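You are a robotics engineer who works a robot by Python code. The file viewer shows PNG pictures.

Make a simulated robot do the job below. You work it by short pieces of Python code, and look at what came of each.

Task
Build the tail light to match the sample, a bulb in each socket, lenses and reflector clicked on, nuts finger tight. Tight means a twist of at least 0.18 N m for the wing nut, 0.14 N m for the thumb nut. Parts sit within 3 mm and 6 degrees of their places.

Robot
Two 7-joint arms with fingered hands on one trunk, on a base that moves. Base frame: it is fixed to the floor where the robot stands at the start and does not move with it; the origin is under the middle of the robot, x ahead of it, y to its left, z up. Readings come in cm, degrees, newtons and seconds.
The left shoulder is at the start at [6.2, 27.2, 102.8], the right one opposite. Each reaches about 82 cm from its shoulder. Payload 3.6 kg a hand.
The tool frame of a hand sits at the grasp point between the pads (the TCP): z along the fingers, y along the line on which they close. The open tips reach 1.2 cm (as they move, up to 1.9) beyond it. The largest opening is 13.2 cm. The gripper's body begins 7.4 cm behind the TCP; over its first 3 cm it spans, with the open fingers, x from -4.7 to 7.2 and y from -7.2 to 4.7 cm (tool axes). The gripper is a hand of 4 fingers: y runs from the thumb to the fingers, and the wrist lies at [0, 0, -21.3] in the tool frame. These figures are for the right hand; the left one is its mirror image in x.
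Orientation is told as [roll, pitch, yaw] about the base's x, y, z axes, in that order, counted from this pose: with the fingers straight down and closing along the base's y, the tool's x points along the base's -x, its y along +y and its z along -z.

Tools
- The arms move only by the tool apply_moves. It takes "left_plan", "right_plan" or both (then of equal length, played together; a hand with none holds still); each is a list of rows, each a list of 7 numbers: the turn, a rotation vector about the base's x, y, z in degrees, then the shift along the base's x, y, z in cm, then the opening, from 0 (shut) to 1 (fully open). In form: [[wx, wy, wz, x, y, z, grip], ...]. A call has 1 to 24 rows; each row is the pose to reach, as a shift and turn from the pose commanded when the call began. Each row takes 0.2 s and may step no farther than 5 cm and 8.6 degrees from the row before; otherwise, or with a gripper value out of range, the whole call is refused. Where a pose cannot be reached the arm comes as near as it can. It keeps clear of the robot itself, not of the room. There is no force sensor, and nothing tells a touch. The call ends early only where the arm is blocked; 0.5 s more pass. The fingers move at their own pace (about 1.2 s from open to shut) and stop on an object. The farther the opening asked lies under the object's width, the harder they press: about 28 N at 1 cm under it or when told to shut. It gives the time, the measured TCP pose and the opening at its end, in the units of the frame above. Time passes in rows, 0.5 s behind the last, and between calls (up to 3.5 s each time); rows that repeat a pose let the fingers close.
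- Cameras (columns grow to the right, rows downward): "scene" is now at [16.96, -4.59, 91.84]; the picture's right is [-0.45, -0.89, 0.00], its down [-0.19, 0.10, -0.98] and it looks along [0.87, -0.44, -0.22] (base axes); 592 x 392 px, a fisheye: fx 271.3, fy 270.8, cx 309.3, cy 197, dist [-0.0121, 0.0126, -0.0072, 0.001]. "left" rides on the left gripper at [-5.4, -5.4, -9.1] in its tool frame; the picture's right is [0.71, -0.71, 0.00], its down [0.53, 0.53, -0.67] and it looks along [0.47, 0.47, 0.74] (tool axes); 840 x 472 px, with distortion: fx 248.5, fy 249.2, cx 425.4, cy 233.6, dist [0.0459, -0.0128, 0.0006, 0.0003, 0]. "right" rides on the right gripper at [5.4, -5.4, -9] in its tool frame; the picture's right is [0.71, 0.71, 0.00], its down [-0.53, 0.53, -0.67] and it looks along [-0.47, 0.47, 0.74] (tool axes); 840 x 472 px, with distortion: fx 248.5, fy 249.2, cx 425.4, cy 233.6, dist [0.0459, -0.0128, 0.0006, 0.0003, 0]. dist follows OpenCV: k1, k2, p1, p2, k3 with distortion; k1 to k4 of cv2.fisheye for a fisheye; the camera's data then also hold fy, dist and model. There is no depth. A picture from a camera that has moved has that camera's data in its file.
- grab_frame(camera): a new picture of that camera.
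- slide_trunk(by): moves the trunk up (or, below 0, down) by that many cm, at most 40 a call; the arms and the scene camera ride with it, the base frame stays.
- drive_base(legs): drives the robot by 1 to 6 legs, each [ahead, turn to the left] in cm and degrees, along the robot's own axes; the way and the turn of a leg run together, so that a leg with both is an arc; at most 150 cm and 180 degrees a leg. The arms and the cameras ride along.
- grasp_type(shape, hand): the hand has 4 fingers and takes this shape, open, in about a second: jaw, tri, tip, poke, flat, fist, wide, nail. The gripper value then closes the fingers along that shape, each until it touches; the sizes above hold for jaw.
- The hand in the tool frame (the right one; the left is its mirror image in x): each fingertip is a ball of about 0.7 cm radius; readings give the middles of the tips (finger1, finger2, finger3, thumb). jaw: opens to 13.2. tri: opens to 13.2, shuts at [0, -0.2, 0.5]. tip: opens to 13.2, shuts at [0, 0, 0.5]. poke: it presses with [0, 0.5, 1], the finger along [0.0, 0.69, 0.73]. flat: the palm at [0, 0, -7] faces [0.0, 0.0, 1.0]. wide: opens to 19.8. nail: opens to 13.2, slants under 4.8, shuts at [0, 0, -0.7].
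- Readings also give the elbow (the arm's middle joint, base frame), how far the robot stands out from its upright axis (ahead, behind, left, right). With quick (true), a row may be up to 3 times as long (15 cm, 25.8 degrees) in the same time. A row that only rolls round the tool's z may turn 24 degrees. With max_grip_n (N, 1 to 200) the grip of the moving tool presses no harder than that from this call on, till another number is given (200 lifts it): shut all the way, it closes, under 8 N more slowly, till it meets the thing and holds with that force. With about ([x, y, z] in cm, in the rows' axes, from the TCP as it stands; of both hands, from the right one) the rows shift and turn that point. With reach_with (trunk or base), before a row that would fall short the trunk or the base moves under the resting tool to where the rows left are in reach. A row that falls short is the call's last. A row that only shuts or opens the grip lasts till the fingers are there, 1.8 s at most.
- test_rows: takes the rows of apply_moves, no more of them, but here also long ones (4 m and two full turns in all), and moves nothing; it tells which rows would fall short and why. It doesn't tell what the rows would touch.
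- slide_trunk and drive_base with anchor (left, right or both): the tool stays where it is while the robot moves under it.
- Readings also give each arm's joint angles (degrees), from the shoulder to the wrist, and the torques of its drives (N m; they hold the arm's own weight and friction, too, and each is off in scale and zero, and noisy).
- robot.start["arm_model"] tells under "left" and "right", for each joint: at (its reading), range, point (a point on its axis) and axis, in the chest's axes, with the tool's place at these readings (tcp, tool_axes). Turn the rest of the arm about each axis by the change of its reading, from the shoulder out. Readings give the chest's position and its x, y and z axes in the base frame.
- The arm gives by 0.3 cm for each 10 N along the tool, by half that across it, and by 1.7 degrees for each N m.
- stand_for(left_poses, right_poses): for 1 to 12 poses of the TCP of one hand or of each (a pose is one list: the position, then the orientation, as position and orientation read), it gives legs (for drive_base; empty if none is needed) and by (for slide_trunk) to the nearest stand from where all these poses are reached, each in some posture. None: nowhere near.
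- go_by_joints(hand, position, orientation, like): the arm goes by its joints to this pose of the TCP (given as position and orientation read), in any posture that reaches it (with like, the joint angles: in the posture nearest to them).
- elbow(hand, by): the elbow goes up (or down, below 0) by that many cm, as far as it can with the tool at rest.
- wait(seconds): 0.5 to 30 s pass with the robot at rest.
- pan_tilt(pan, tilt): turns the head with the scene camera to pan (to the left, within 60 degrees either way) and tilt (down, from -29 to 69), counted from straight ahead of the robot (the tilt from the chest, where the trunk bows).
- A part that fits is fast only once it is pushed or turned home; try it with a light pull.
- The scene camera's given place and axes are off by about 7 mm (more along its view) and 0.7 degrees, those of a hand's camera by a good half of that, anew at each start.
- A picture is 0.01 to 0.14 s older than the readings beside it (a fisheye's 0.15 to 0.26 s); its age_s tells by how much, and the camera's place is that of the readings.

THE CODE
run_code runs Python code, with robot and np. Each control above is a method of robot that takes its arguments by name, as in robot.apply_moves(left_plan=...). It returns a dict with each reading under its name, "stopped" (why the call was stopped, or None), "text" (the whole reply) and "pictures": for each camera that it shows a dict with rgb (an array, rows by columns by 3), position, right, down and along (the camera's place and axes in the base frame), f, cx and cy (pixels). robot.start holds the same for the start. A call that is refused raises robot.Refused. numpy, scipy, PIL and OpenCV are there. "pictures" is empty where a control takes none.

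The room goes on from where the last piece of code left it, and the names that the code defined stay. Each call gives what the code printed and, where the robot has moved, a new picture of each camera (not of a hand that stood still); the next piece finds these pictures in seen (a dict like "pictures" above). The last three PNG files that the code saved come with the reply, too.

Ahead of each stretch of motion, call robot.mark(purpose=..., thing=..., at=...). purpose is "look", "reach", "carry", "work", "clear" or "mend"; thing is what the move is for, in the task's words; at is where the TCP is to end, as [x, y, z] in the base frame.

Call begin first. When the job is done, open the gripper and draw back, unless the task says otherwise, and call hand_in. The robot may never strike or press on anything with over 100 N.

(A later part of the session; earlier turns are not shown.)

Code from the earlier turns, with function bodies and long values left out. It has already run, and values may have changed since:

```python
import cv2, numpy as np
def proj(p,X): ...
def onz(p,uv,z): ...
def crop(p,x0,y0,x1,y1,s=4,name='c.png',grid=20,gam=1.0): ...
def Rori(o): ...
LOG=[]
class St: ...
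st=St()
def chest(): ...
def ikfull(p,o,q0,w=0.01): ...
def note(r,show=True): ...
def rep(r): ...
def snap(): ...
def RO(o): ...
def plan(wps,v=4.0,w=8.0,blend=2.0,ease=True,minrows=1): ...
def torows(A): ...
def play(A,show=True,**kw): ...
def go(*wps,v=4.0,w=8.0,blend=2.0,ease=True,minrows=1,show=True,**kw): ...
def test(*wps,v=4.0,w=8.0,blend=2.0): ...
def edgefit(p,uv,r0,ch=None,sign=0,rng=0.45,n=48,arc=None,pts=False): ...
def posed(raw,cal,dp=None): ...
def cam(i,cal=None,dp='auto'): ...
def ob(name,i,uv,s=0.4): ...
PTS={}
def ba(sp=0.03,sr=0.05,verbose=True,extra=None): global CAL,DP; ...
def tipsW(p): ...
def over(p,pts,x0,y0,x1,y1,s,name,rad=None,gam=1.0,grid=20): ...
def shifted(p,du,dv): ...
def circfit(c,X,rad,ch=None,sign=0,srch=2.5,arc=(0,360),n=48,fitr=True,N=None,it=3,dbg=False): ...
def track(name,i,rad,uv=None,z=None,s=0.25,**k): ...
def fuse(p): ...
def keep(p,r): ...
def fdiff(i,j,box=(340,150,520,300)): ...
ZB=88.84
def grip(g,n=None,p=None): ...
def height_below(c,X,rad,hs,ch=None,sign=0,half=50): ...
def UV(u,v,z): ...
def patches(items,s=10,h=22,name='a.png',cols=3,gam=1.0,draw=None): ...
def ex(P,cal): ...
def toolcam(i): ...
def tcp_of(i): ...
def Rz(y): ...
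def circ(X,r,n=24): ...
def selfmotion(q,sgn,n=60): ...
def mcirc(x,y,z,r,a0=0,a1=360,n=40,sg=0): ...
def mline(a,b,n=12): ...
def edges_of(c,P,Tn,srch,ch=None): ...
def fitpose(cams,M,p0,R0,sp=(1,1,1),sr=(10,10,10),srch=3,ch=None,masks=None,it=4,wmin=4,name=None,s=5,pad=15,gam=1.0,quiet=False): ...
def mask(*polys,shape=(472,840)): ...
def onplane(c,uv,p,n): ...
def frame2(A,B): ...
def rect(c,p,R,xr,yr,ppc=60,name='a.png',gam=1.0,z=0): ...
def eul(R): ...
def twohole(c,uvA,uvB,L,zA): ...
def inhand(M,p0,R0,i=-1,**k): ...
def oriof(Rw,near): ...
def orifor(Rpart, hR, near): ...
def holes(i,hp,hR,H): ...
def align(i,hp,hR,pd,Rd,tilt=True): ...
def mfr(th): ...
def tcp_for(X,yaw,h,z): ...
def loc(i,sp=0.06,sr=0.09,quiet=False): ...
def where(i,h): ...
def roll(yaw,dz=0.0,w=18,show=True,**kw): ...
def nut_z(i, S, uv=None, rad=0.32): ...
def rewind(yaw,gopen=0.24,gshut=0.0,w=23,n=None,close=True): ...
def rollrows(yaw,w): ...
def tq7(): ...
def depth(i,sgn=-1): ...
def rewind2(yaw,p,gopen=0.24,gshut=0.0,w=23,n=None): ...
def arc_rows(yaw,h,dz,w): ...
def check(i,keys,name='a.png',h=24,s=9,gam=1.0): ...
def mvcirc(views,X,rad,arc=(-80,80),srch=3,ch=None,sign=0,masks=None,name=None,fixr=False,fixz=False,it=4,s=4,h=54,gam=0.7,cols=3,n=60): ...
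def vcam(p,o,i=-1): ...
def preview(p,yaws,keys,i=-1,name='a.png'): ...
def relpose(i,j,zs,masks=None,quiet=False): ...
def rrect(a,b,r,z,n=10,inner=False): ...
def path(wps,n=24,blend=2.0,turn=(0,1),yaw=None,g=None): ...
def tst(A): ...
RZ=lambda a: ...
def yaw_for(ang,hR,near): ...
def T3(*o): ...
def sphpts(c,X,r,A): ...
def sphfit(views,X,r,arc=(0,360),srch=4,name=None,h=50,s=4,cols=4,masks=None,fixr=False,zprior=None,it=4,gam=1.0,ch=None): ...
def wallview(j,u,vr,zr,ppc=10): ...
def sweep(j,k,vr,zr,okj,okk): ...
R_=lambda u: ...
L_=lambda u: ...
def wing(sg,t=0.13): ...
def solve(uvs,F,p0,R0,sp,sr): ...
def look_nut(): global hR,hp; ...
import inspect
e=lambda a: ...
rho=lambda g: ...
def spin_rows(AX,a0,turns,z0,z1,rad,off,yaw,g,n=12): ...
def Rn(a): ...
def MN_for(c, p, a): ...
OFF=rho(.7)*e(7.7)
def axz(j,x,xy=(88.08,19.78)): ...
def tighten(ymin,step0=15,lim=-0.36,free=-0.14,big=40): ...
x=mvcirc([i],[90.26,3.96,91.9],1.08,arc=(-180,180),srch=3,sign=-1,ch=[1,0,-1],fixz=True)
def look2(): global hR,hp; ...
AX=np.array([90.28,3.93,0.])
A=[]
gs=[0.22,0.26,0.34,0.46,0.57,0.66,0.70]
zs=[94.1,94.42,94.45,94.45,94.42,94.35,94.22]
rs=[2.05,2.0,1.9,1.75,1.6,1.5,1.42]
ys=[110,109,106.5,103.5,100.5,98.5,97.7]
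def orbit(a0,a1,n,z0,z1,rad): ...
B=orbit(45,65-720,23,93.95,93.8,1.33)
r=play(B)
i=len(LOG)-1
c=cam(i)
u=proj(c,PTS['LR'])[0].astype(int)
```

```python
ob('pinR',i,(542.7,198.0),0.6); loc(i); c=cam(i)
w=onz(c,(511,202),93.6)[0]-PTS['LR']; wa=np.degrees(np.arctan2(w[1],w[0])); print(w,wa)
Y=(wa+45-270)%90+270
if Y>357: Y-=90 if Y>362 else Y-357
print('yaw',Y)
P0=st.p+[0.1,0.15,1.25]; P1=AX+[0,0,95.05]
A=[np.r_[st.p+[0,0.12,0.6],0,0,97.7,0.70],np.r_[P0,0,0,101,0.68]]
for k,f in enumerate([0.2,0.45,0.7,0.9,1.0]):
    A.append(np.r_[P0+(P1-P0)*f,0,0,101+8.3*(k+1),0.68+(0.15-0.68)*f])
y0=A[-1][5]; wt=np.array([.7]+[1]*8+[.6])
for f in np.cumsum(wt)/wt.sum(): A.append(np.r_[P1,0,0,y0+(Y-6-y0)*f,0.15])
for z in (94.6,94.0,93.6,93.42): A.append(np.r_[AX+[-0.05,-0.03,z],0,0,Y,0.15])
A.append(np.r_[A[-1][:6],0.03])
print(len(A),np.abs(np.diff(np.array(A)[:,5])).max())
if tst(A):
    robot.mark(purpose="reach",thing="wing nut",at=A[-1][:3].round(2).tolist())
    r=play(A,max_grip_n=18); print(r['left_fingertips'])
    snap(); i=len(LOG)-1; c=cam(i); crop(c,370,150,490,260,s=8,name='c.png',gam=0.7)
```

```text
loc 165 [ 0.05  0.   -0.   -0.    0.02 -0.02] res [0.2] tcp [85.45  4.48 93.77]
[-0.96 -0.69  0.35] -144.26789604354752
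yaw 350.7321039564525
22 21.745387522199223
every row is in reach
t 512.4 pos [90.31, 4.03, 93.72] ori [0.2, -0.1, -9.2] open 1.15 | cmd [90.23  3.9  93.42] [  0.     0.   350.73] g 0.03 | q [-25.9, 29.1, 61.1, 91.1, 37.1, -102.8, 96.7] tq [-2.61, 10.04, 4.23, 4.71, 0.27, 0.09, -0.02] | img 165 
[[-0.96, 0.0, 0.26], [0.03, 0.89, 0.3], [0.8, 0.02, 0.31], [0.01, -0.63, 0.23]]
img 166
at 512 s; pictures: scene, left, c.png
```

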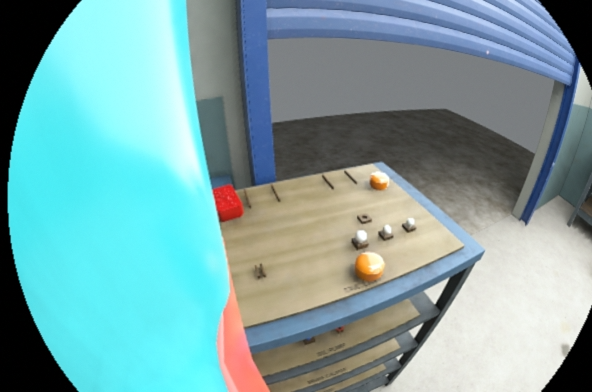

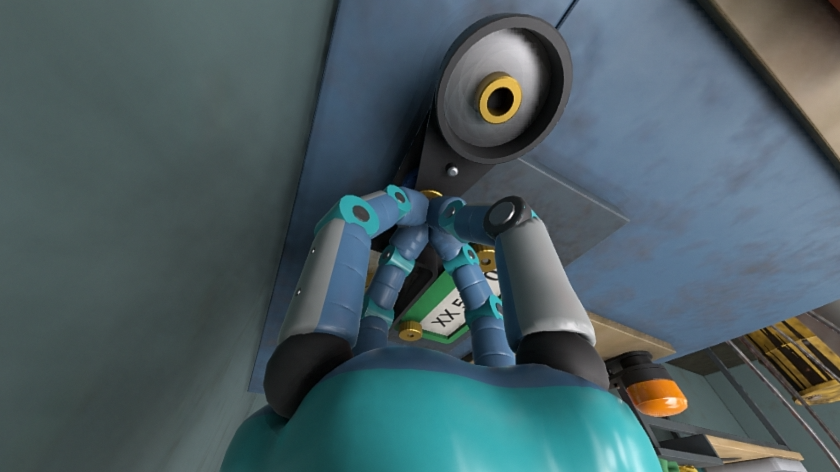

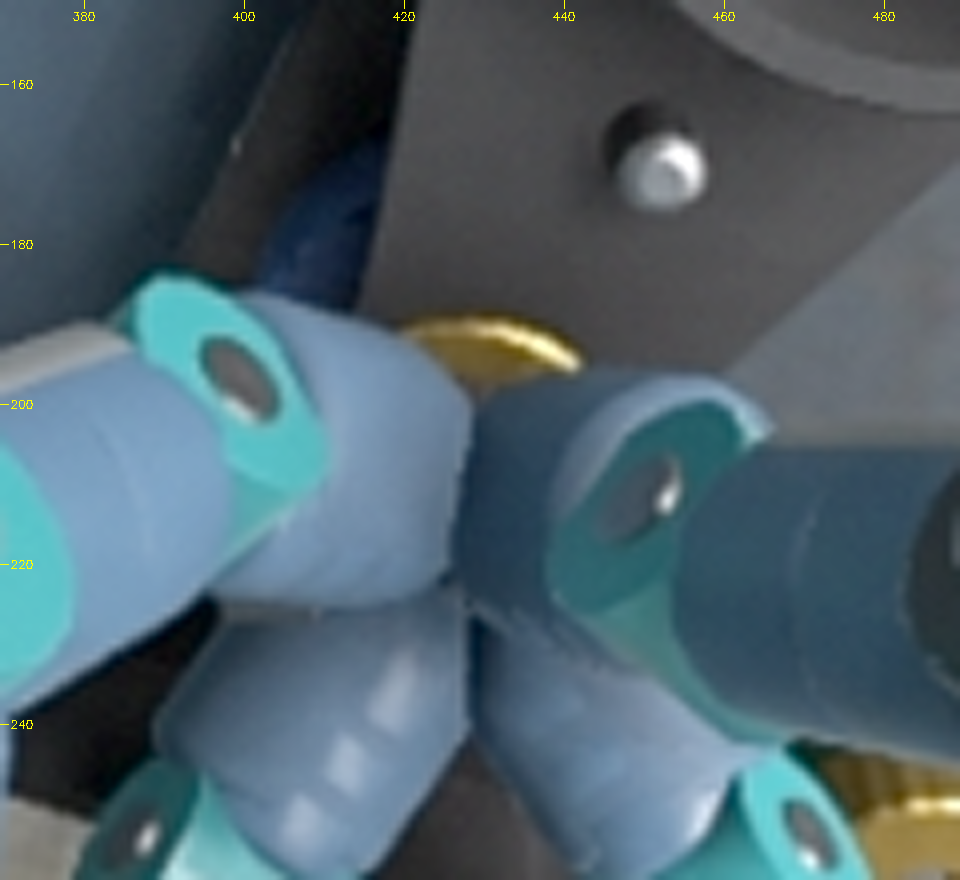

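```python
robot.mark(purpose="work",thing="wing nut",at=st.p.round(2).tolist())
def tighten(ymin,step0=15,lim=-0.36):
    step=step0
    while st.o[2]>ymin+1:
        r=roll(max(ymin,st.o[2]-step),w=20,show=False); t=tq7()
        print('yaw',round(st.o[2]),r['left_position'],r['left_orientation'][2],'tq',r['left_joint torques'],np.array(r['left_fingertips'])[[0,1,2,3],[0,1,0,1]])
        if t<=lim: return True
        step=45 if t>-0.15 else (25 if t>-0.24 else (15 if t>-0.31 else 9))
    return False
done=tighten(110,step0=60)
print(done,st.o)
snap(); i=len(LOG)-1; c=cam(i); crop(c,370,150,490,260,s=8,name='c.png',gam=0.7)
```

```text
yaw 291 [90.31, 4.03, 93.59] -68.8 tq [-3.17, 9.09, 3.73, 4.4, 1.12, -0.24, -0.08] [-0.91  0.89  0.8  -0.65]
yaw 246 [90.32, 4.09, 93.42] -114.2 tq [-3.89, 9.2, 4.64, 3.75, 0.88, -0.23, -0.13] [-0.91  0.89  0.8  -0.65]
yaw 201 [90.36, 4.05, 93.41] -158.9 tq [-4.53, 7.83, 4.66, 3.98, 0.81, -0.58, -0.25] [-0.91  0.89  0.8  -0.65]
yaw 186 [90.45, 3.97, 93.59] -173.6 tq [-4.8, 8.37, 4.09, 3.26, 1.0, -0.64, -0.27] [-0.91  0.89  0.8  -0.71]
yaw 171 [90.43, 3.96, 93.6] 171.3 tq [-5.18, 7.82, 4.99, 3.14, 0.43, -0.52, -0.32] [-0.91  0.89  0.8  -0.69]
yaw 162 [90.41, 3.96, 93.6] 162.3 tq [-4.31, 9.11, 4.98, 2.53, 0.35, -0.51, -0.36] [-0.91  0.89  0.8  -0.69]
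True [  0.     0.   161.73]
img 167
at 517 s; pictures: scene, left, c.png
```

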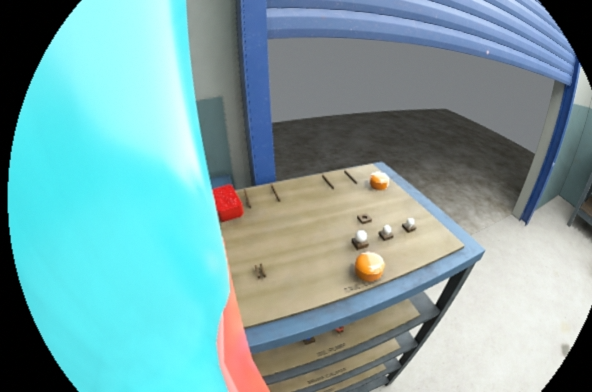

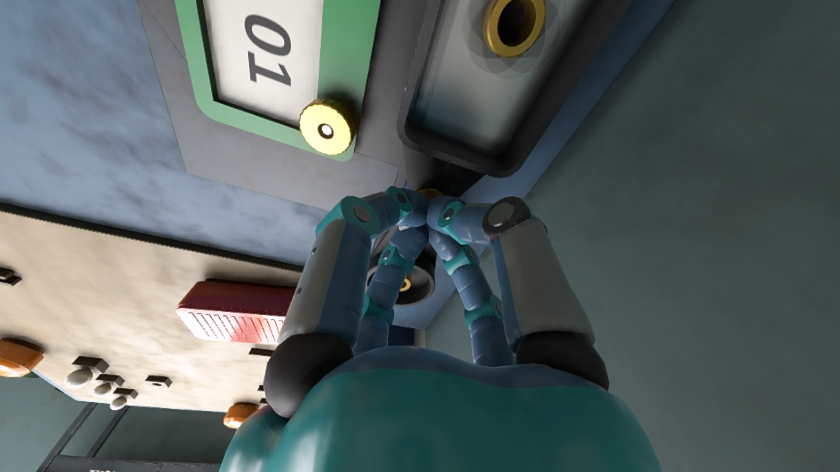

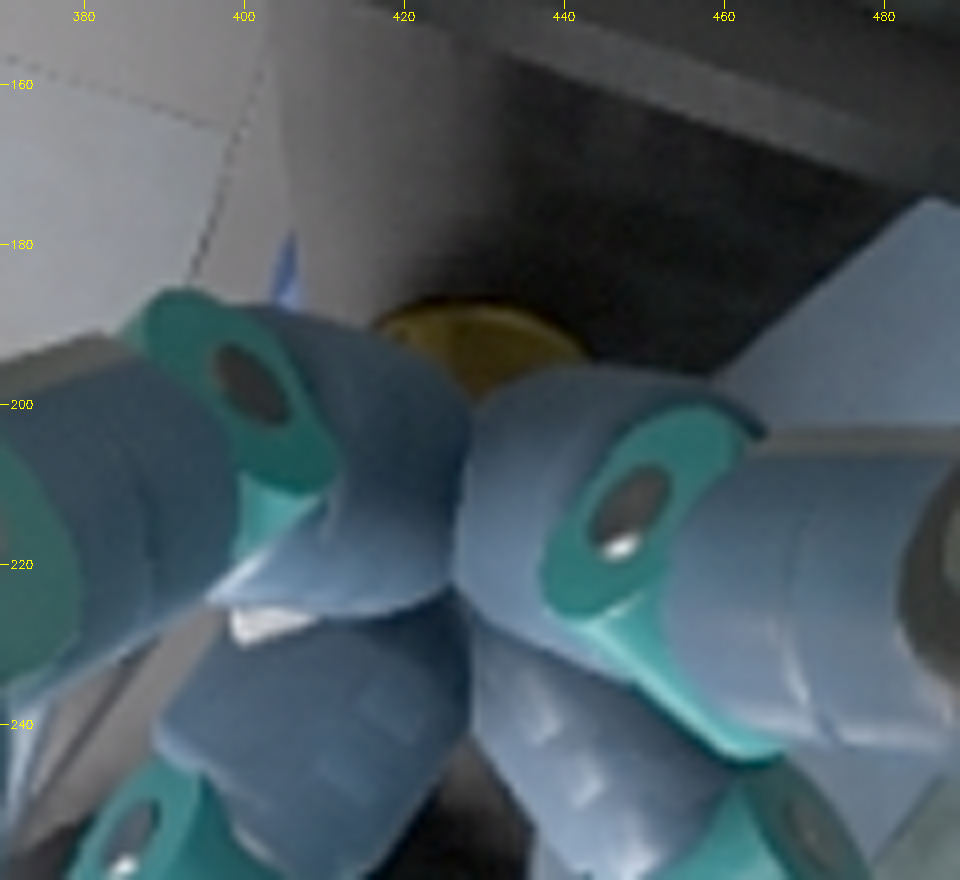

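```python
robot.mark(purpose="clear",thing="wing nut",at=[89.9,3.2,96.8])
A=[np.r_[st.p,0,0,163,0.16],np.r_[st.p+[0,0,0.8],0,0,163,0.17],np.r_[st.p+[0,0,2.1],0,0,165,0.22],np.r_[st.p+[-0.4,-0.7,3.4],0,0,168,0.31]]
play(A); snap(); i1=len(LOG)-1
BL=np.array([64.87,-39.17])
A=path([([87,-2,98.5],0.31),([67,-35.5,97.5],0.31),([BL[0],BL[1],95.8],0.31),([BL[0],BL[1],94.2],0.31)],n=17,blend=3,turn=(0,-2),yaw=232.7)
if tst(A):
    robot.mark(purpose="reach",thing="large bulb",at=[64.87,-39.17,94.2])
    play(A); snap(); i=len(LOG)-1
    crop(cam(i1),370,130,490,240,s=8,name='c1.png',gam=0.8); crop(cam(i),370,140,490,250,s=8,name='c.png')
```

```text
t 518.6 pos [89.66, 3.34, 96.9] ori [-0.1, 0.1, 167.7] open 3.96 | cmd [89.83  3.2  96.82] [  0.   0. 168.] g 0.31 | q [-52.2, 50.7, 40.1, 95.4, 69.5, -79.7, -63.4] tq [-4.3, 10.17, 8.23, 2.19, 0.05, 0.0, -0.08] | img 167 
img 168
rows 17 max step 3.3 cm 4.3 deg
every row is in reach
t 522.9 pos [64.81, -39.13, 94.15] ori [0.1, 0.2, -127.6] open 4.0 | cmd [ 64.87 -39.17  94.2 ] [  0.    0.  232.7] g 0.31 | q [15.0, 43.0, -23.8, 108.5, 46.1, -100.5, 71.0] tq [6.36, 7.47, 6.7, 4.95, 0.09, 0.0, -0.01] | img 168 
img 169
at 523 s; pictures: scene, left, c1.png, c.png
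```

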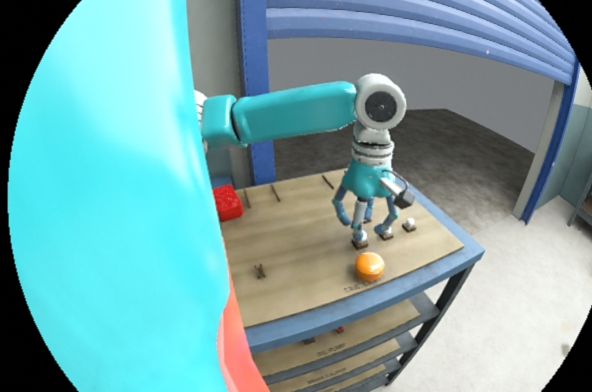

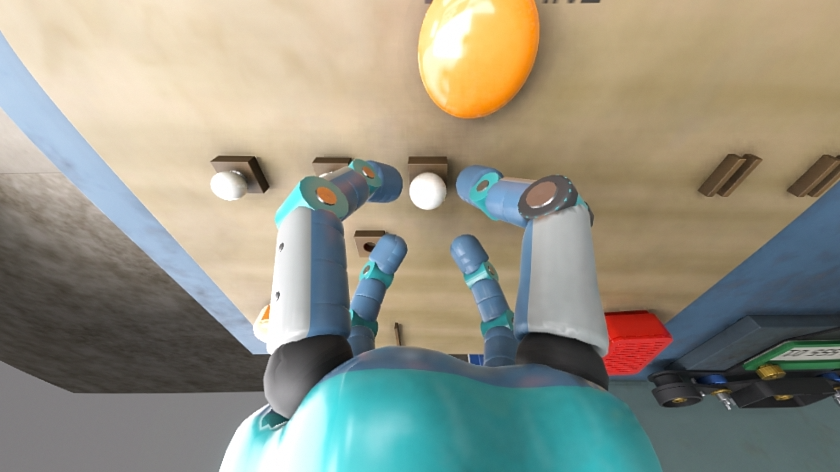

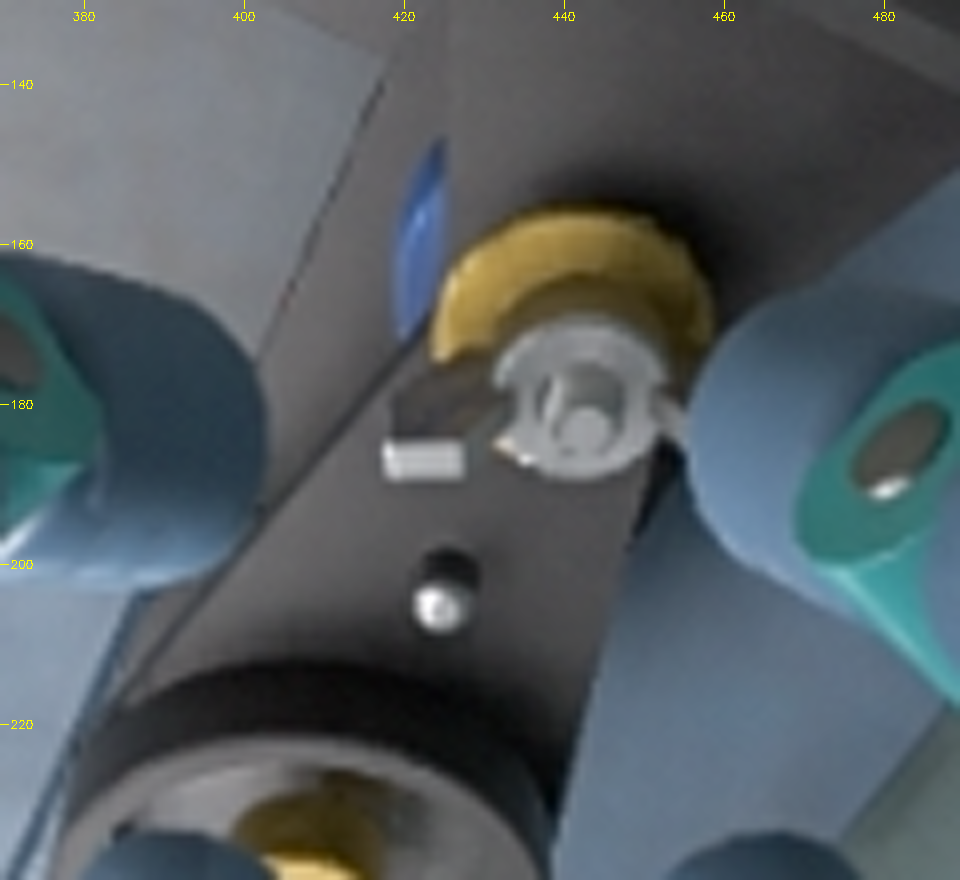

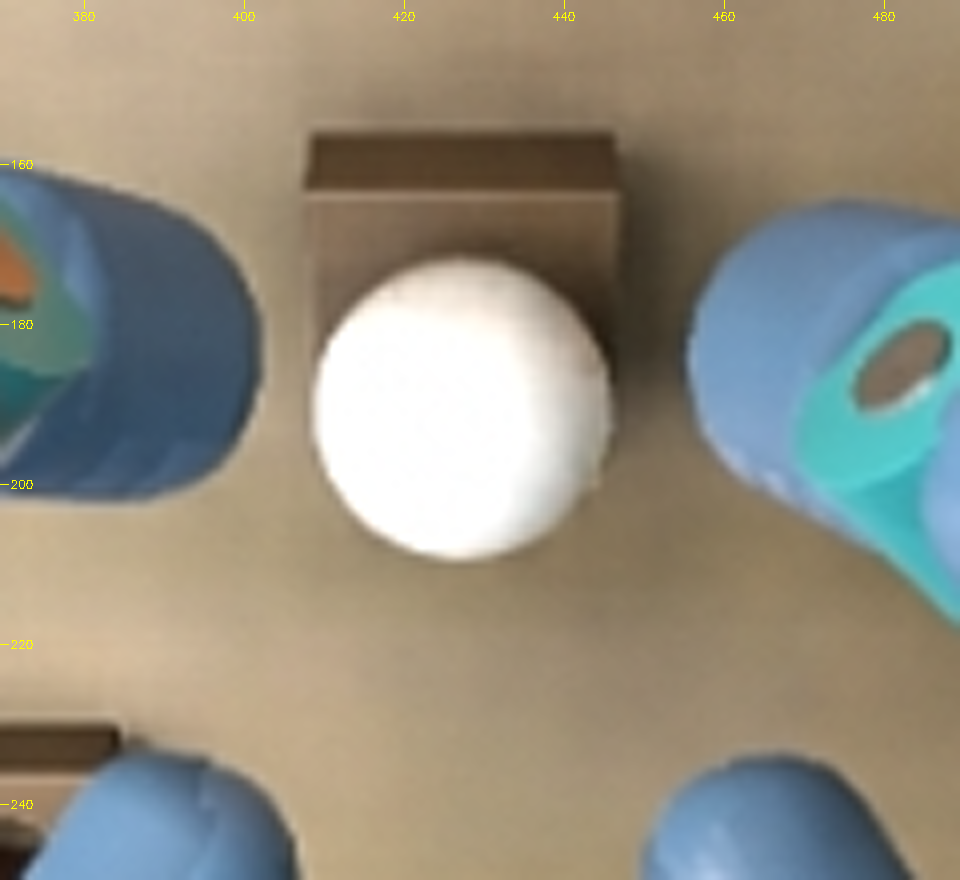

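```python
c=cam(i)
xb=sphfit([i],[64.87,-39.17,90.95],1.08,zprior=0.02,name='c.png',s=8,h=30,cols=1)
P=onz(c,[(408.3,156.2),(446.2,156.2)],ZB); print(P,np.linalg.norm(P[0]-P[1]))
P2=onz(c,[(407.5,163.2),(447,163.2)],ZB+0.6); print(P2,np.linalg.norm(P2[0]-P2[1]))
d=(P[1]-P[0]); d/=np.linalg.norm(d); n=np.array([-d[1],d[0],0]); n*=np.sign(n[0]); print('holder centre',P.mean(0)+n*np.linalg.norm(P[0]-P[1])/2)
print('tcp',tcp_of(i)[0])
xs2=sphfit([i],[66.32,-50.8,90.62],0.83,zprior=0.02,name='c2.png',s=8,h=30,cols=1)
```

```text
sphere [64.824, -39.2, 90.95, 1.086] med 0.10
[[ 63.8  -40.52  88.84]
 [ 63.49 -38.17  88.84]] 2.366281727045695
[[ 63.98 -40.52  89.44]
 [ 63.66 -38.13  89.44]] 2.4149704100281775
holder centre [ 64.82 -39.19  88.84]
tcp [ 64.84 -39.13  94.18]
sphere [66.266, -50.779, 90.62, 0.832] med 0.20
at 523 s; pictures: c.png, c2.png
```

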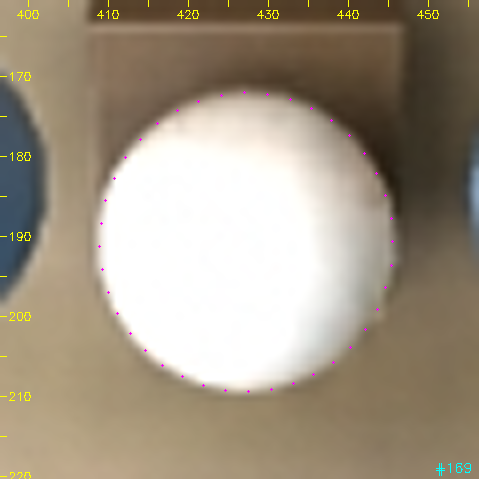

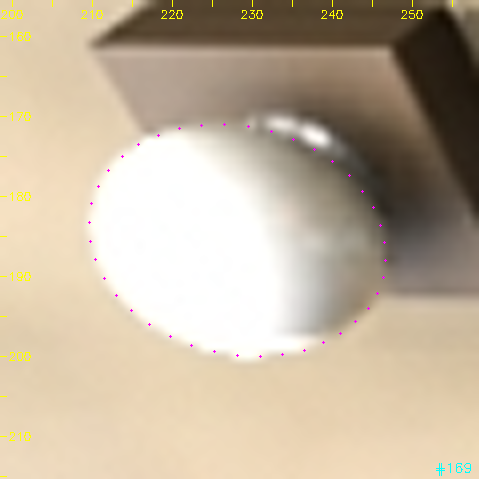

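```python
robot.mark(purpose="reach",thing="large bulb",at=[64.84,-39.23,91.47])
go(([64.84,-39.23,91.47],None,0.24),v=0.9)
snap(); i=len(LOG)-1
tc=toolcam(i); hb=sphfit([tc],[0,0,0.5],1.086,fixr=True,zprior=0.05,arc=(0,360),srch=3)
r=play([np.r_[st.p,st.o,0.11]]*3,max_grip_n=10); print(r['left_fingertips'])
robot.mark(purpose="carry",thing="large bulb",at=[89.17,11.87,96.5])
r=play([np.r_[st.p+[0,0,z],st.o,0.11] for z in (0.3,0.8,1.5,2.5,3.4)]); print(r['left_fingertips'])
snap(); i=len(LOG)-1; crop(cam(i),380,160,480,260,s=9,name='c.png')
```

```text
t 524.3 pos [64.88, -39.11, 91.46] ori [0.0, 0.3, -127.6] open 3.0 | cmd [ 64.84 -39.23  91.47] [  0.    0.  232.7] g 0.24 | q [14.3, 42.2, -26.3, 104.9, 44.3, -96.1, 69.9] tq [6.14, 7.27, 6.61, 4.92, 0.02, 0.11, -0.06] | img 169 
img 170
sphere [-0.028, 0.028, 0.508, 1.086] med 0.10
t 526.0 pos [64.9, -39.09, 91.49] ori [0.1, 0.2, -127.6] open 1.74 | cmd [ 64.84 -39.23  91.47] [  0.    0.  232.7] g 0.11 | q [14.3, 42.2, -26.3, 104.9, 44.3, -96.1, 69.9] tq [6.7, 6.6, 6.55, 4.97, 0.04, 0.06, -0.02] | img 170 
[[-1.44, 0.01, 0.48], [0.02, 1.5, 0.41], [1.47, 0.08, 0.55], [-0.01, -1.53, 0.44]]
t 527.4 pos [64.98, -39.1, 95.0] ori [0.1, 0.2, -127.6] open 1.78 | cmd [ 64.84 -39.23  94.87] [  0.    0.  232.7] g 0.11 | q [15.6, 43.8, -23.9, 109.4, 47.2, -101.1, 71.8] tq [6.98, 7.24, 6.53, 4.46, 0.11, 0.02, -0.04] | img 170 
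[[-1.5, -0.02, 0.4], [0.02, 1.5, 0.41], [1.53, -0.05, 0.37], [-0.01, -1.53, 0.44]]
img 171
at 527 s; pictures: scene, left, c.png
```

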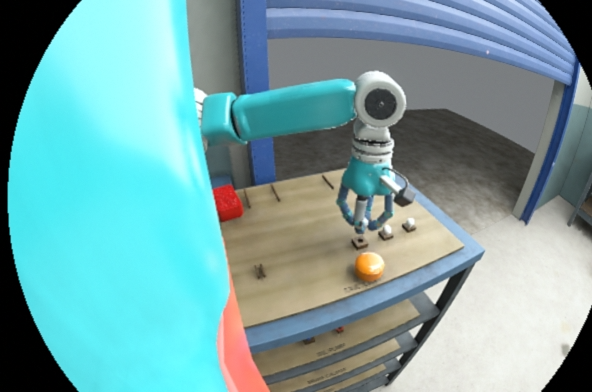

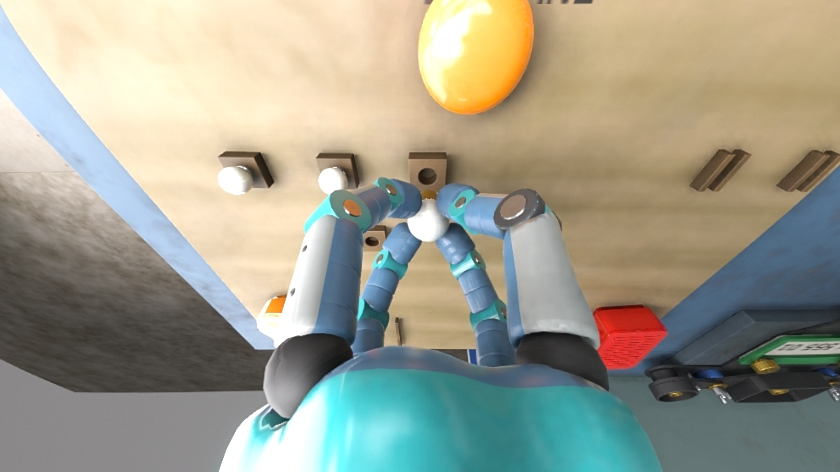

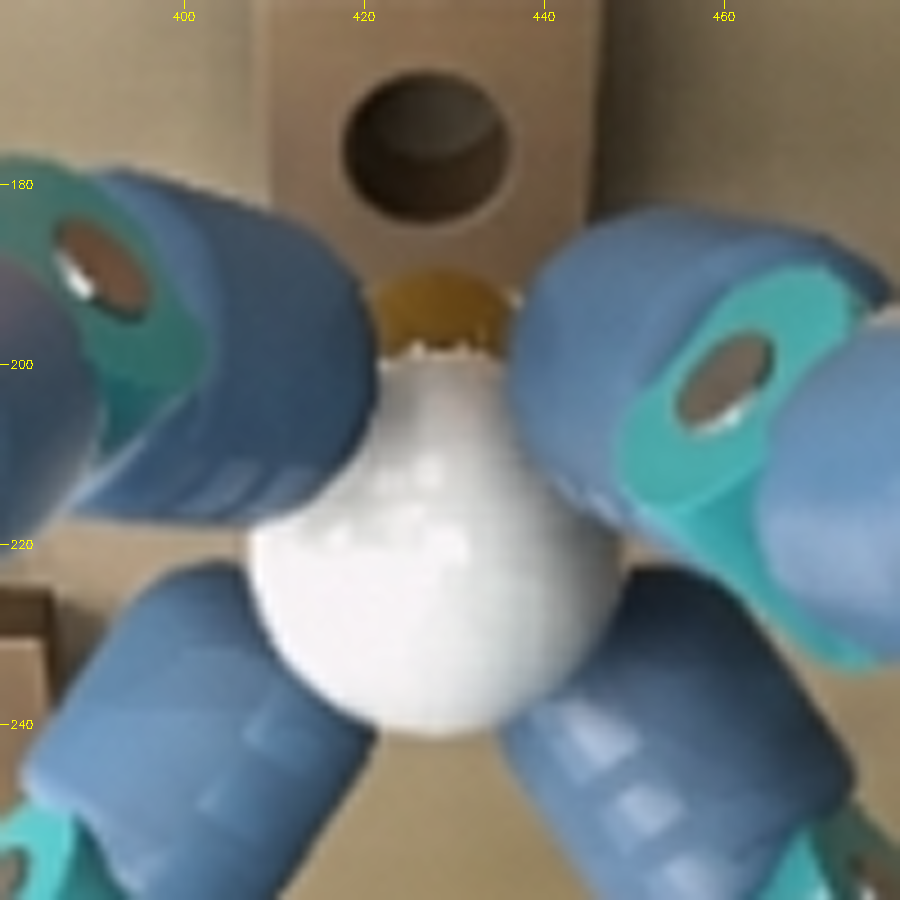

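```python
tc=toolcam(i)
mk=np.zeros((472,840),np.uint8); mk[:216,:]=1; mk[196:201,423:435]=0
hb=sphfit([tc],[0,0,0.5],1.086,fixr=True,zprior=0.05,srch=3,masks=[mk])
hb2=sphfit([tc],[0,0,0.5],1.086,fixr=False,zprior=0.01,srch=3,masks=[mk])
xh=mvcirc([i],[64.82,-39.19,ZB+0.6],0.58,arc=(-180,180),srch=3,sign=1,fixz=True)
c=cam(i)
for z in (ZB,ZB+0.1,ZB+0.2):
    print(z,proj(c,xh[:3]*[1,1,0]+[0,0,z]+xh[3]*e(7.7)))
for L in (1.8,1.9,2.0,2.1,2.2):
    print(L,[proj(tc,hb[:3]+[0,0,L]+r_*np.array([-.707,-.707,0]))[0].round(1) for r_ in (0.5,0.55)])
g=robot.grab_frame(camera='scene')['pictures']['scene']; crop(g,335,195,395,255,s=14,name='s.png')
```

```text
sphere [-0.06, 0.007, 0.504, 1.086] med 0.08
sphere [-0.061, 0.007, 0.5, 1.082] med 0.09
circle [65.126, -39.199, 89.44, 0.624] med 0.09
88.84 [[426.77 179.93]]
88.94 [[426.78 180.66]]
89.04 [[426.79 181.39]]
1.8 [array([427.8, 192.2]), array([427.8, 191.4])]
1.9 [array([427.8, 191.2]), array([427.8, 190.5])]
2.0 [array([427.7, 190.3]), array([427.7, 189.5])]
2.1 [array([427.7, 189.3]), array([427.7, 188.5])]
2.2 [array([427.7, 188.4]), array([427.7, 187.6])]
at 527 s; pictures: s.png
```

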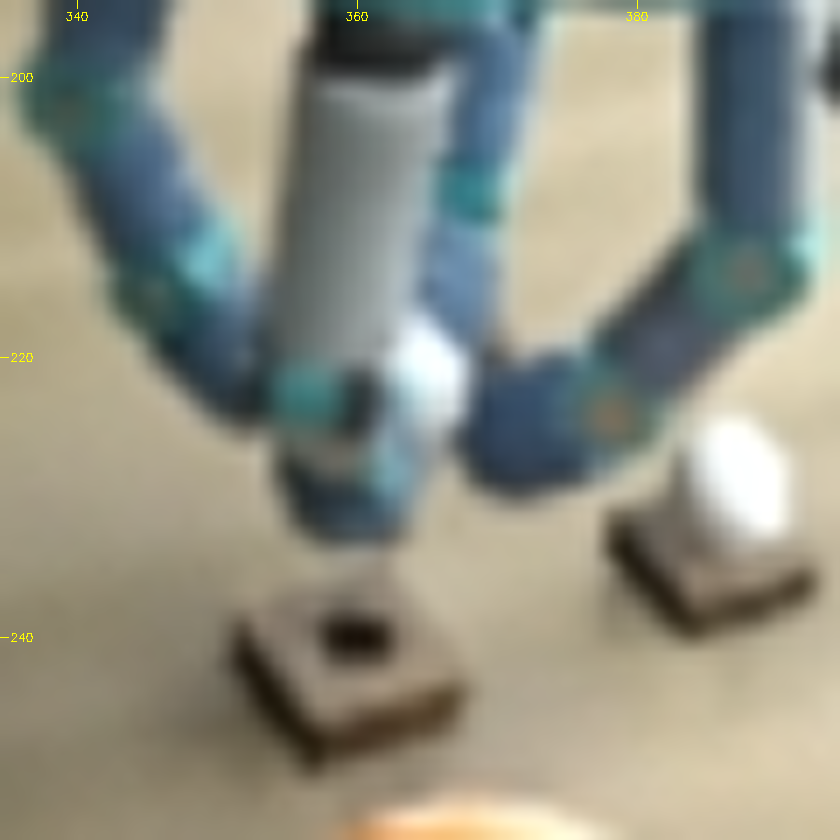

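```python
hbulb=np.array([-0.06,0.0,2.58])
T=PTS['soC']+[0,0,1.2]-Rori([0,0,232.7])@hbulb; print(T)
A=path([([66.5,-35.5,98.3],0.11),([86.5,7,98.8],0.11),([T[0],T[1],97.8],0.11),(T,0.11)],n=19,blend=3,turn=(0,-2),yaw=232.7)
if tst(A):
    robot.mark(purpose="carry",thing="large bulb",at=T.round(2).tolist())
    r=play(A); print(r['left_fingertips']); snap(); i=len(LOG)-1; c=cam(i)
    crop(c,380,150,480,250,s=9,name='c.png')
    for k in ['LR','LL','nR','nL','soC']: print(k,proj(c,PTS[k]).round(1))
```

```text
[89.21 11.92 96.4 ]
rows 19 max step 3.4 cm 0.0 deg
every row is in reach
t 532.2 pos [89.19, 12.06, 96.59] ori [0.1, 0.2, -127.6] open 1.82 | cmd [89.21 11.92 96.4 ] [  0.    0.  232.7] g 0.11 | q [-52.7, 40.3, 51.0, 89.6, 65.3, -84.4, -15.4] tq [-6.02, 10.2, 8.03, 3.26, -0.02, -0.03, 0.01] | img 171 
[[-1.4, -0.02, 0.33], [0.02, 1.42, 0.46], [1.33, -0.03, 0.43], [-0.03, -1.43, 0.49]]
img 172
LR [[291.3 190.1]]
LL [[561.5 188.7]]
nR [[305.   73.5]]
nL [[547.7  72.6]]
soC [[426.3 184.6]]
at 532 s; pictures: scene, left, c.png
```

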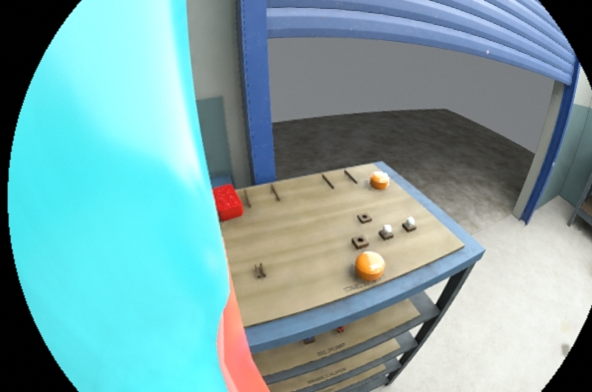

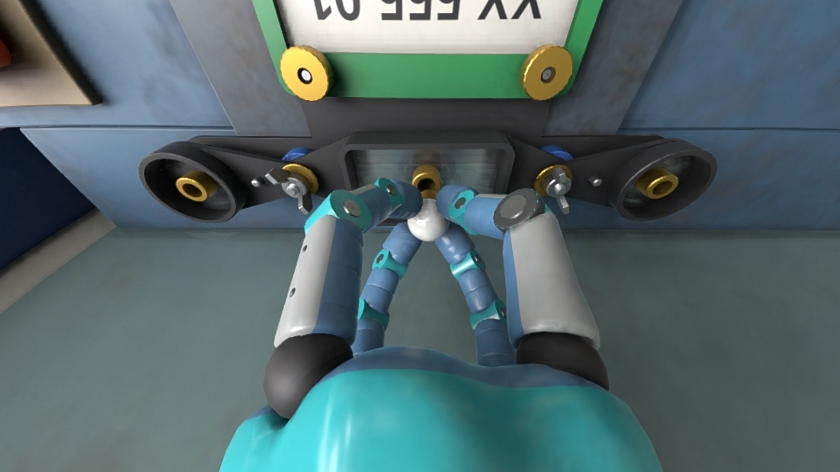

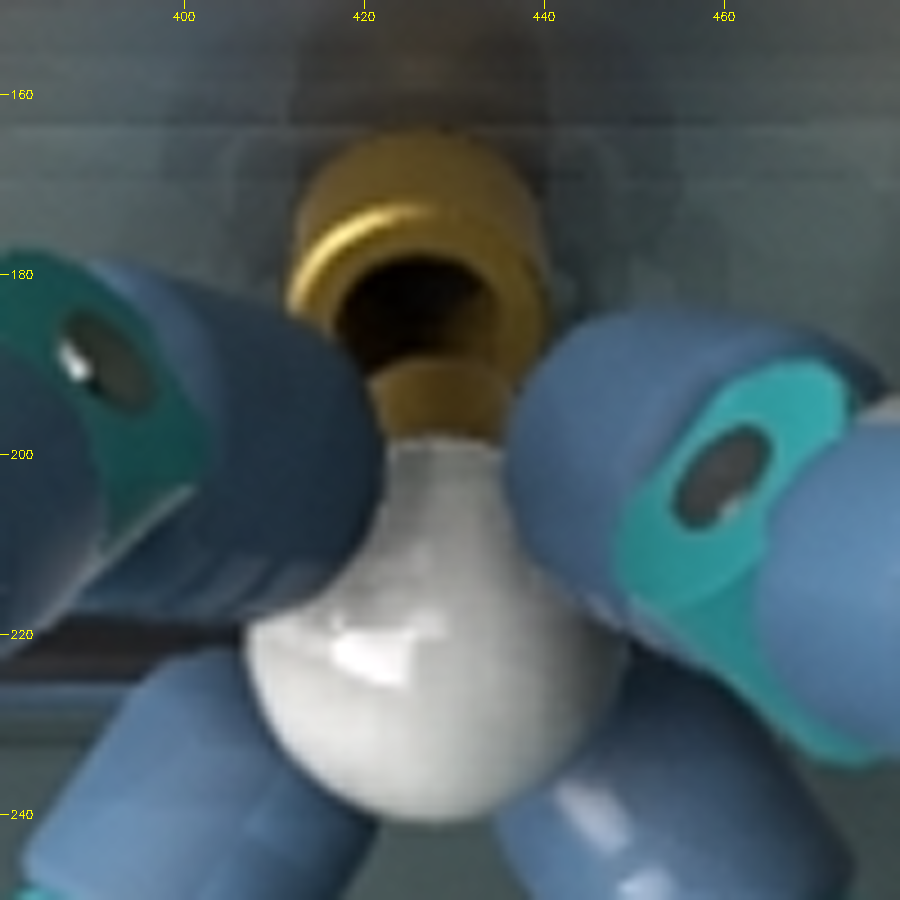

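```python
patches([(i,proj(c,PTS[k])[0],None) for k in ['SR','SL','LR','LL','pinR','pinL']],h=20,s=8,cols=3,name='p.png') if True else None
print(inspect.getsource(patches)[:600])
for k in ['SR','SL','LR','LL','pinR','pinL']: print(k,proj(c,PTS[k]).round(1))
x=mvcirc([i],PTS['soC'],0.58,arc=(-110,110),srch=3,sign=1,fixz=True,fixr=True); print(proj(c,x[:3]))
```

```text
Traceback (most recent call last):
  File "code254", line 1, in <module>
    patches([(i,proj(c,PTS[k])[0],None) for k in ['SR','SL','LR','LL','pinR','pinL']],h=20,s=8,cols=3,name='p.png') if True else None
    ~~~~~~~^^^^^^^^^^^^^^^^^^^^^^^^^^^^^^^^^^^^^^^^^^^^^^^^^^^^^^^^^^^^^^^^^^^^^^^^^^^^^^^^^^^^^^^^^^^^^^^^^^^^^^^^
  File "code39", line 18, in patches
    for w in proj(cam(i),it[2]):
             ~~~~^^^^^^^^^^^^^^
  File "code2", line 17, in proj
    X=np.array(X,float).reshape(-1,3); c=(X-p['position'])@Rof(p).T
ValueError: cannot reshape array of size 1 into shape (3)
at 532 s; pictures: none, as the robot has not moved
```

```python
patches([(i,proj(c,PTS[k])[0],PTS[k]) for k in ['SR','SL','LR','LL','pinR','pinL']],h=20,s=8,cols=3,name='p.png')
for k in ['SR','SL','LR','LL','pinR','pinL']: print(k,proj(c,PTS[k]).round(1))
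x=mvcirc([i],PTS['soC'],0.58,arc=(-110,110),srch=3,sign=1,fixz=True,fixr=True); print(proj(c,x[:3]))
```

```text
SR [[306.3  72.9]]
SL [[546.3  72. ]]
LR [[291.3 190.1]]
LL [[561.5 188.7]]
pinR [[255.8 181.5]]
pinL [[597.3 180.2]]
circle [89.286, 11.872, 92.62, 0.58] med 0.09
[[426.11 186.14]]
at 532 s; pictures: p.png
```

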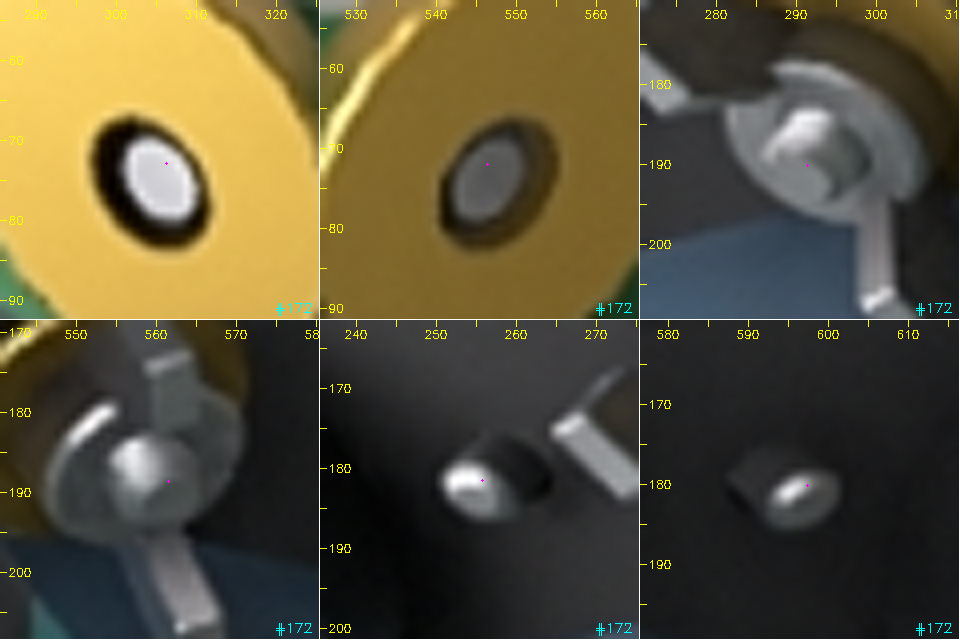

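```python
ob('SR',i,(305.7,74.9),0.4); ob('SL',i,(546.4,73.9),0.4); ob('soC',i,(426.11,186.14),0.3)
loc(i); c=cam(i)
tc=toolcam(i)
hb=sphfit([tc],hb[:3],1.086,fixr=True,zprior=0.05,srch=2,masks=[mk])
def basefit(i,h0,rad,name='c.png'):
    tc=toolcam(i); return mvcirc([tc],h0,rad,arc=(-45,45),srch=2.5,sign=0,fixz=True,fixr=True,n=120)
xb=basefit(i,hbulb,0.52)
print('base',where(i,xb[:3]),'glass',where(i,hb[:3]),PTS['soC'])
# indicator sockets from several pictures
xR=mvcirc([158,159,160,161,166,172],[91.2,-1.92,92.77],0.48,arc=(-180,180),srch=3,sign=1,ch=[1,0,0],name='sR.png',s=4,h=25)
xL=mvcirc([146,147,148,149,153,172],[87.25,25.78,92.77],0.48,arc=(-180,180),srch=4,sign=1,ch=[1,0,0],name='sL.png',s=4,h=25)
```

```text
loc 172 [-0.05  0.   -0.08 -0.   -0.03  0.  ] res [0.2 0.2 0. ] tcp [89.13 11.99 96.5 ]
sphere [-0.059, -0.007, 0.508, 1.086] med 0.03
circle [-0.066, -0.012, 2.58, 0.52] med 0.14
base [89.08 11.95 93.92] glass [89.08 11.95 95.99] [89.17 11.87 92.62]
circle [91.234, -1.917, 92.872, 0.478] med 0.10
circle [87.282, 25.741, 92.856, 0.481] med 0.29
at 532 s; pictures: sR.png, sL.png
```

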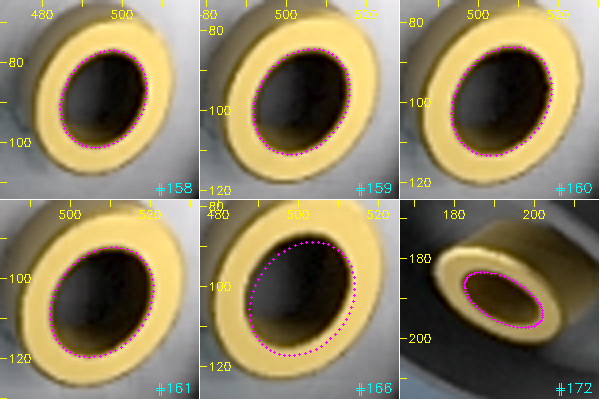

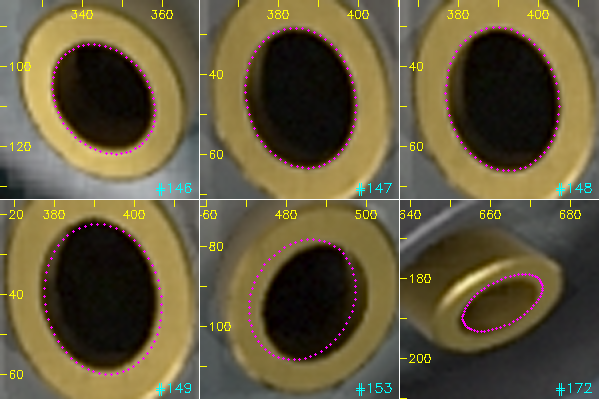

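```python
PTS['soR']=xR[:3].copy(); PTS['soL']=xL[:3].copy()
hbulb=xb[:3].copy()
go(([89.30,11.84,95.25],None,None),v=0.9)
def lookC():
    snap(); i=len(LOG)-1
    track('nR',i,0.31,sign=1,srch=4,ch=[1,0,0],s=0.4); track('nL',i,0.31,sign=1,srch=4,ch=[1,0,0],s=0.6); loc(i)
    tc=toolcam(i); h=sphfit([tc],hb[:3],1.086,fixr=True,zprior=0.05,srch=2,masks=[mk])
    print('base',where(i,hbulb+h[:3]-hb[:3]),'glass',where(i,h[:3])); crop(cam(i),380,150,480,250,s=9,name='c.png',gam=0.8); return i
# make the thumb-nut holes agree with this posture's picture
for k in ('nR','nL'):
    X,r_,e_=circfit(cam(172),PTS[k],0.31,sign=1,srch=4,ch=[1,0,0]); print(k,X,PTS[k],r_); PTS[k]=X; ob(k,172,proj(cam(172),X)[0],0.4)
i=lookC()
```

```text
t 533.3 pos [89.3, 11.94, 95.2] ori [0.1, 0.2, -127.6] open 1.83 | cmd [89.3  11.84 95.25] [  0.    0.  232.7] g 0.11 | q [-51.5, 40.3, 49.7, 88.0, 64.4, -83.3, -15.9] tq [-5.77, 9.63, 7.91, 3.46, -0.08, -0.02, 0.02] | img 172 
nR [84.43  5.36 91.92] [84.42  5.37 91.92] 0.3309890843794495
nL [82.86 16.86 91.92] [82.85 16.85 91.92] 0.3330488143237646
img 173
nR 173 [297.56  76.66] [84.4   5.43 91.92] r 0.329 e 0.05
nL 173 [562.57  75.39] [82.83 16.84 91.92] r 0.333 e 0.07
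loc 173 [ 0.01 -0.02  0.07  0.01  0.01  0.01] res [0.2 0.3] tcp [89.31 11.85 95.32]
sphere [-0.048, -0.002, 0.519, 1.086] med 0.10
base [89.28 11.81 92.73] glass [89.28 11.81 94.8 ]
at 533 s; pictures: scene, left, c.png
```

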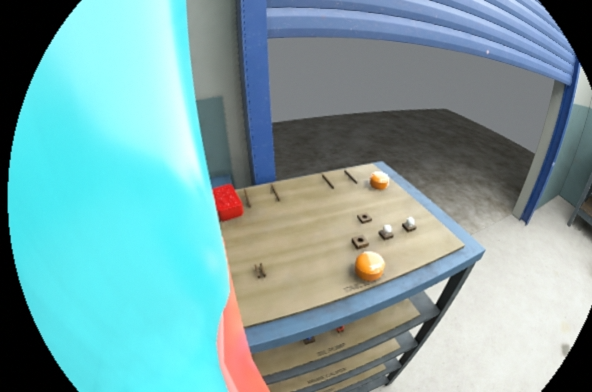

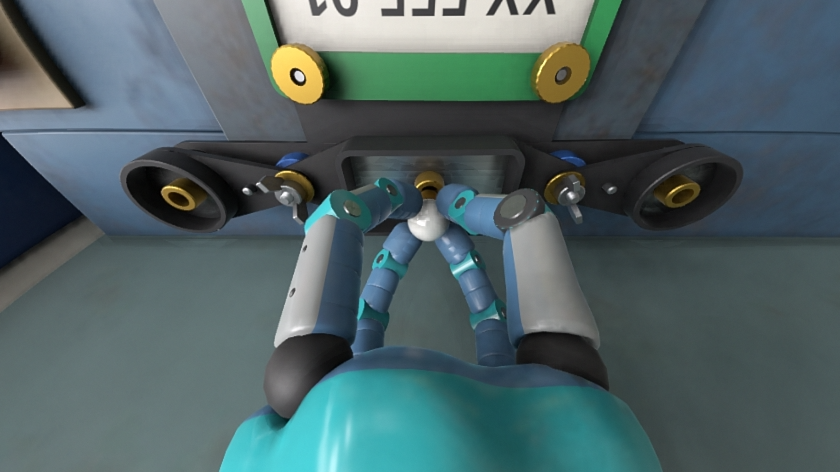

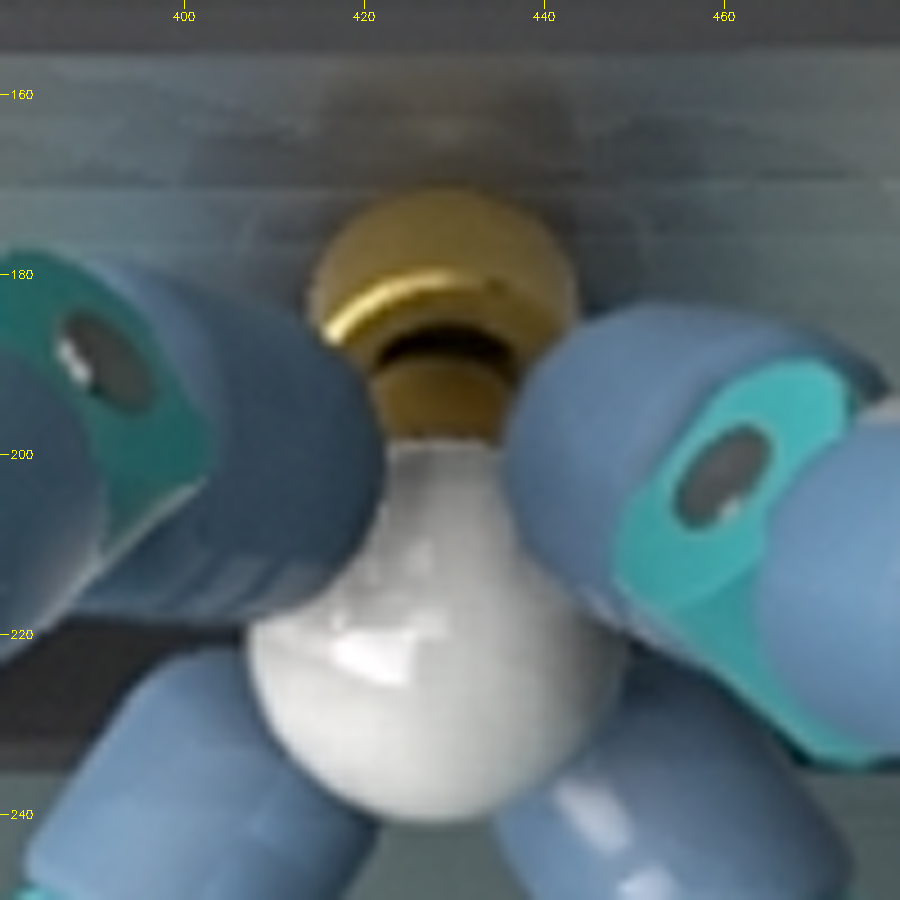

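```python
play([np.r_[89.21,11.885,95.23,st.o,st.g]]*2)
i=lookC()
b=where(i,hbulb); err=PTS['soC']-b; print(err)
if np.linalg.norm(err[:2])<0.07:
    go((st.p+[err[0]*.5,err[1]*.5,-0.55],None,None),v=0.16); i=lookC()
```

```text
t 534.2 pos [89.2, 11.92, 95.31] ori [0.1, 0.2, -127.6] open 1.83 | cmd [89.21 11.88 95.23] [  0.    0.  232.7] g 0.11 | q [-51.6, 40.1, 49.6, 88.2, 64.4, -83.3, -15.8] tq [-6.14, 9.43, 7.93, 2.95, -0.02, 0.03, -0.04] | img 173 
img 174
nR 174 [298.73  79.48] [84.4   5.46 91.92] r 0.330 e 0.07
nL 174 [562.28  78.28] [82.84 16.91 91.92] r 0.333 e 0.06
loc 174 [ 0.01 -0.06  0.05  0.04  0.01 -0.01] res [0.2 0.1] tcp [89.21 11.82 95.31]
sphere [-0.054, -0.065, 0.517, 1.086] med 0.02
base [89.12 11.81 92.73] glass [89.13 11.81 94.8 ]
[ 0.01  0.1  -0.11]
at 534 s; pictures: scene, c.png
```

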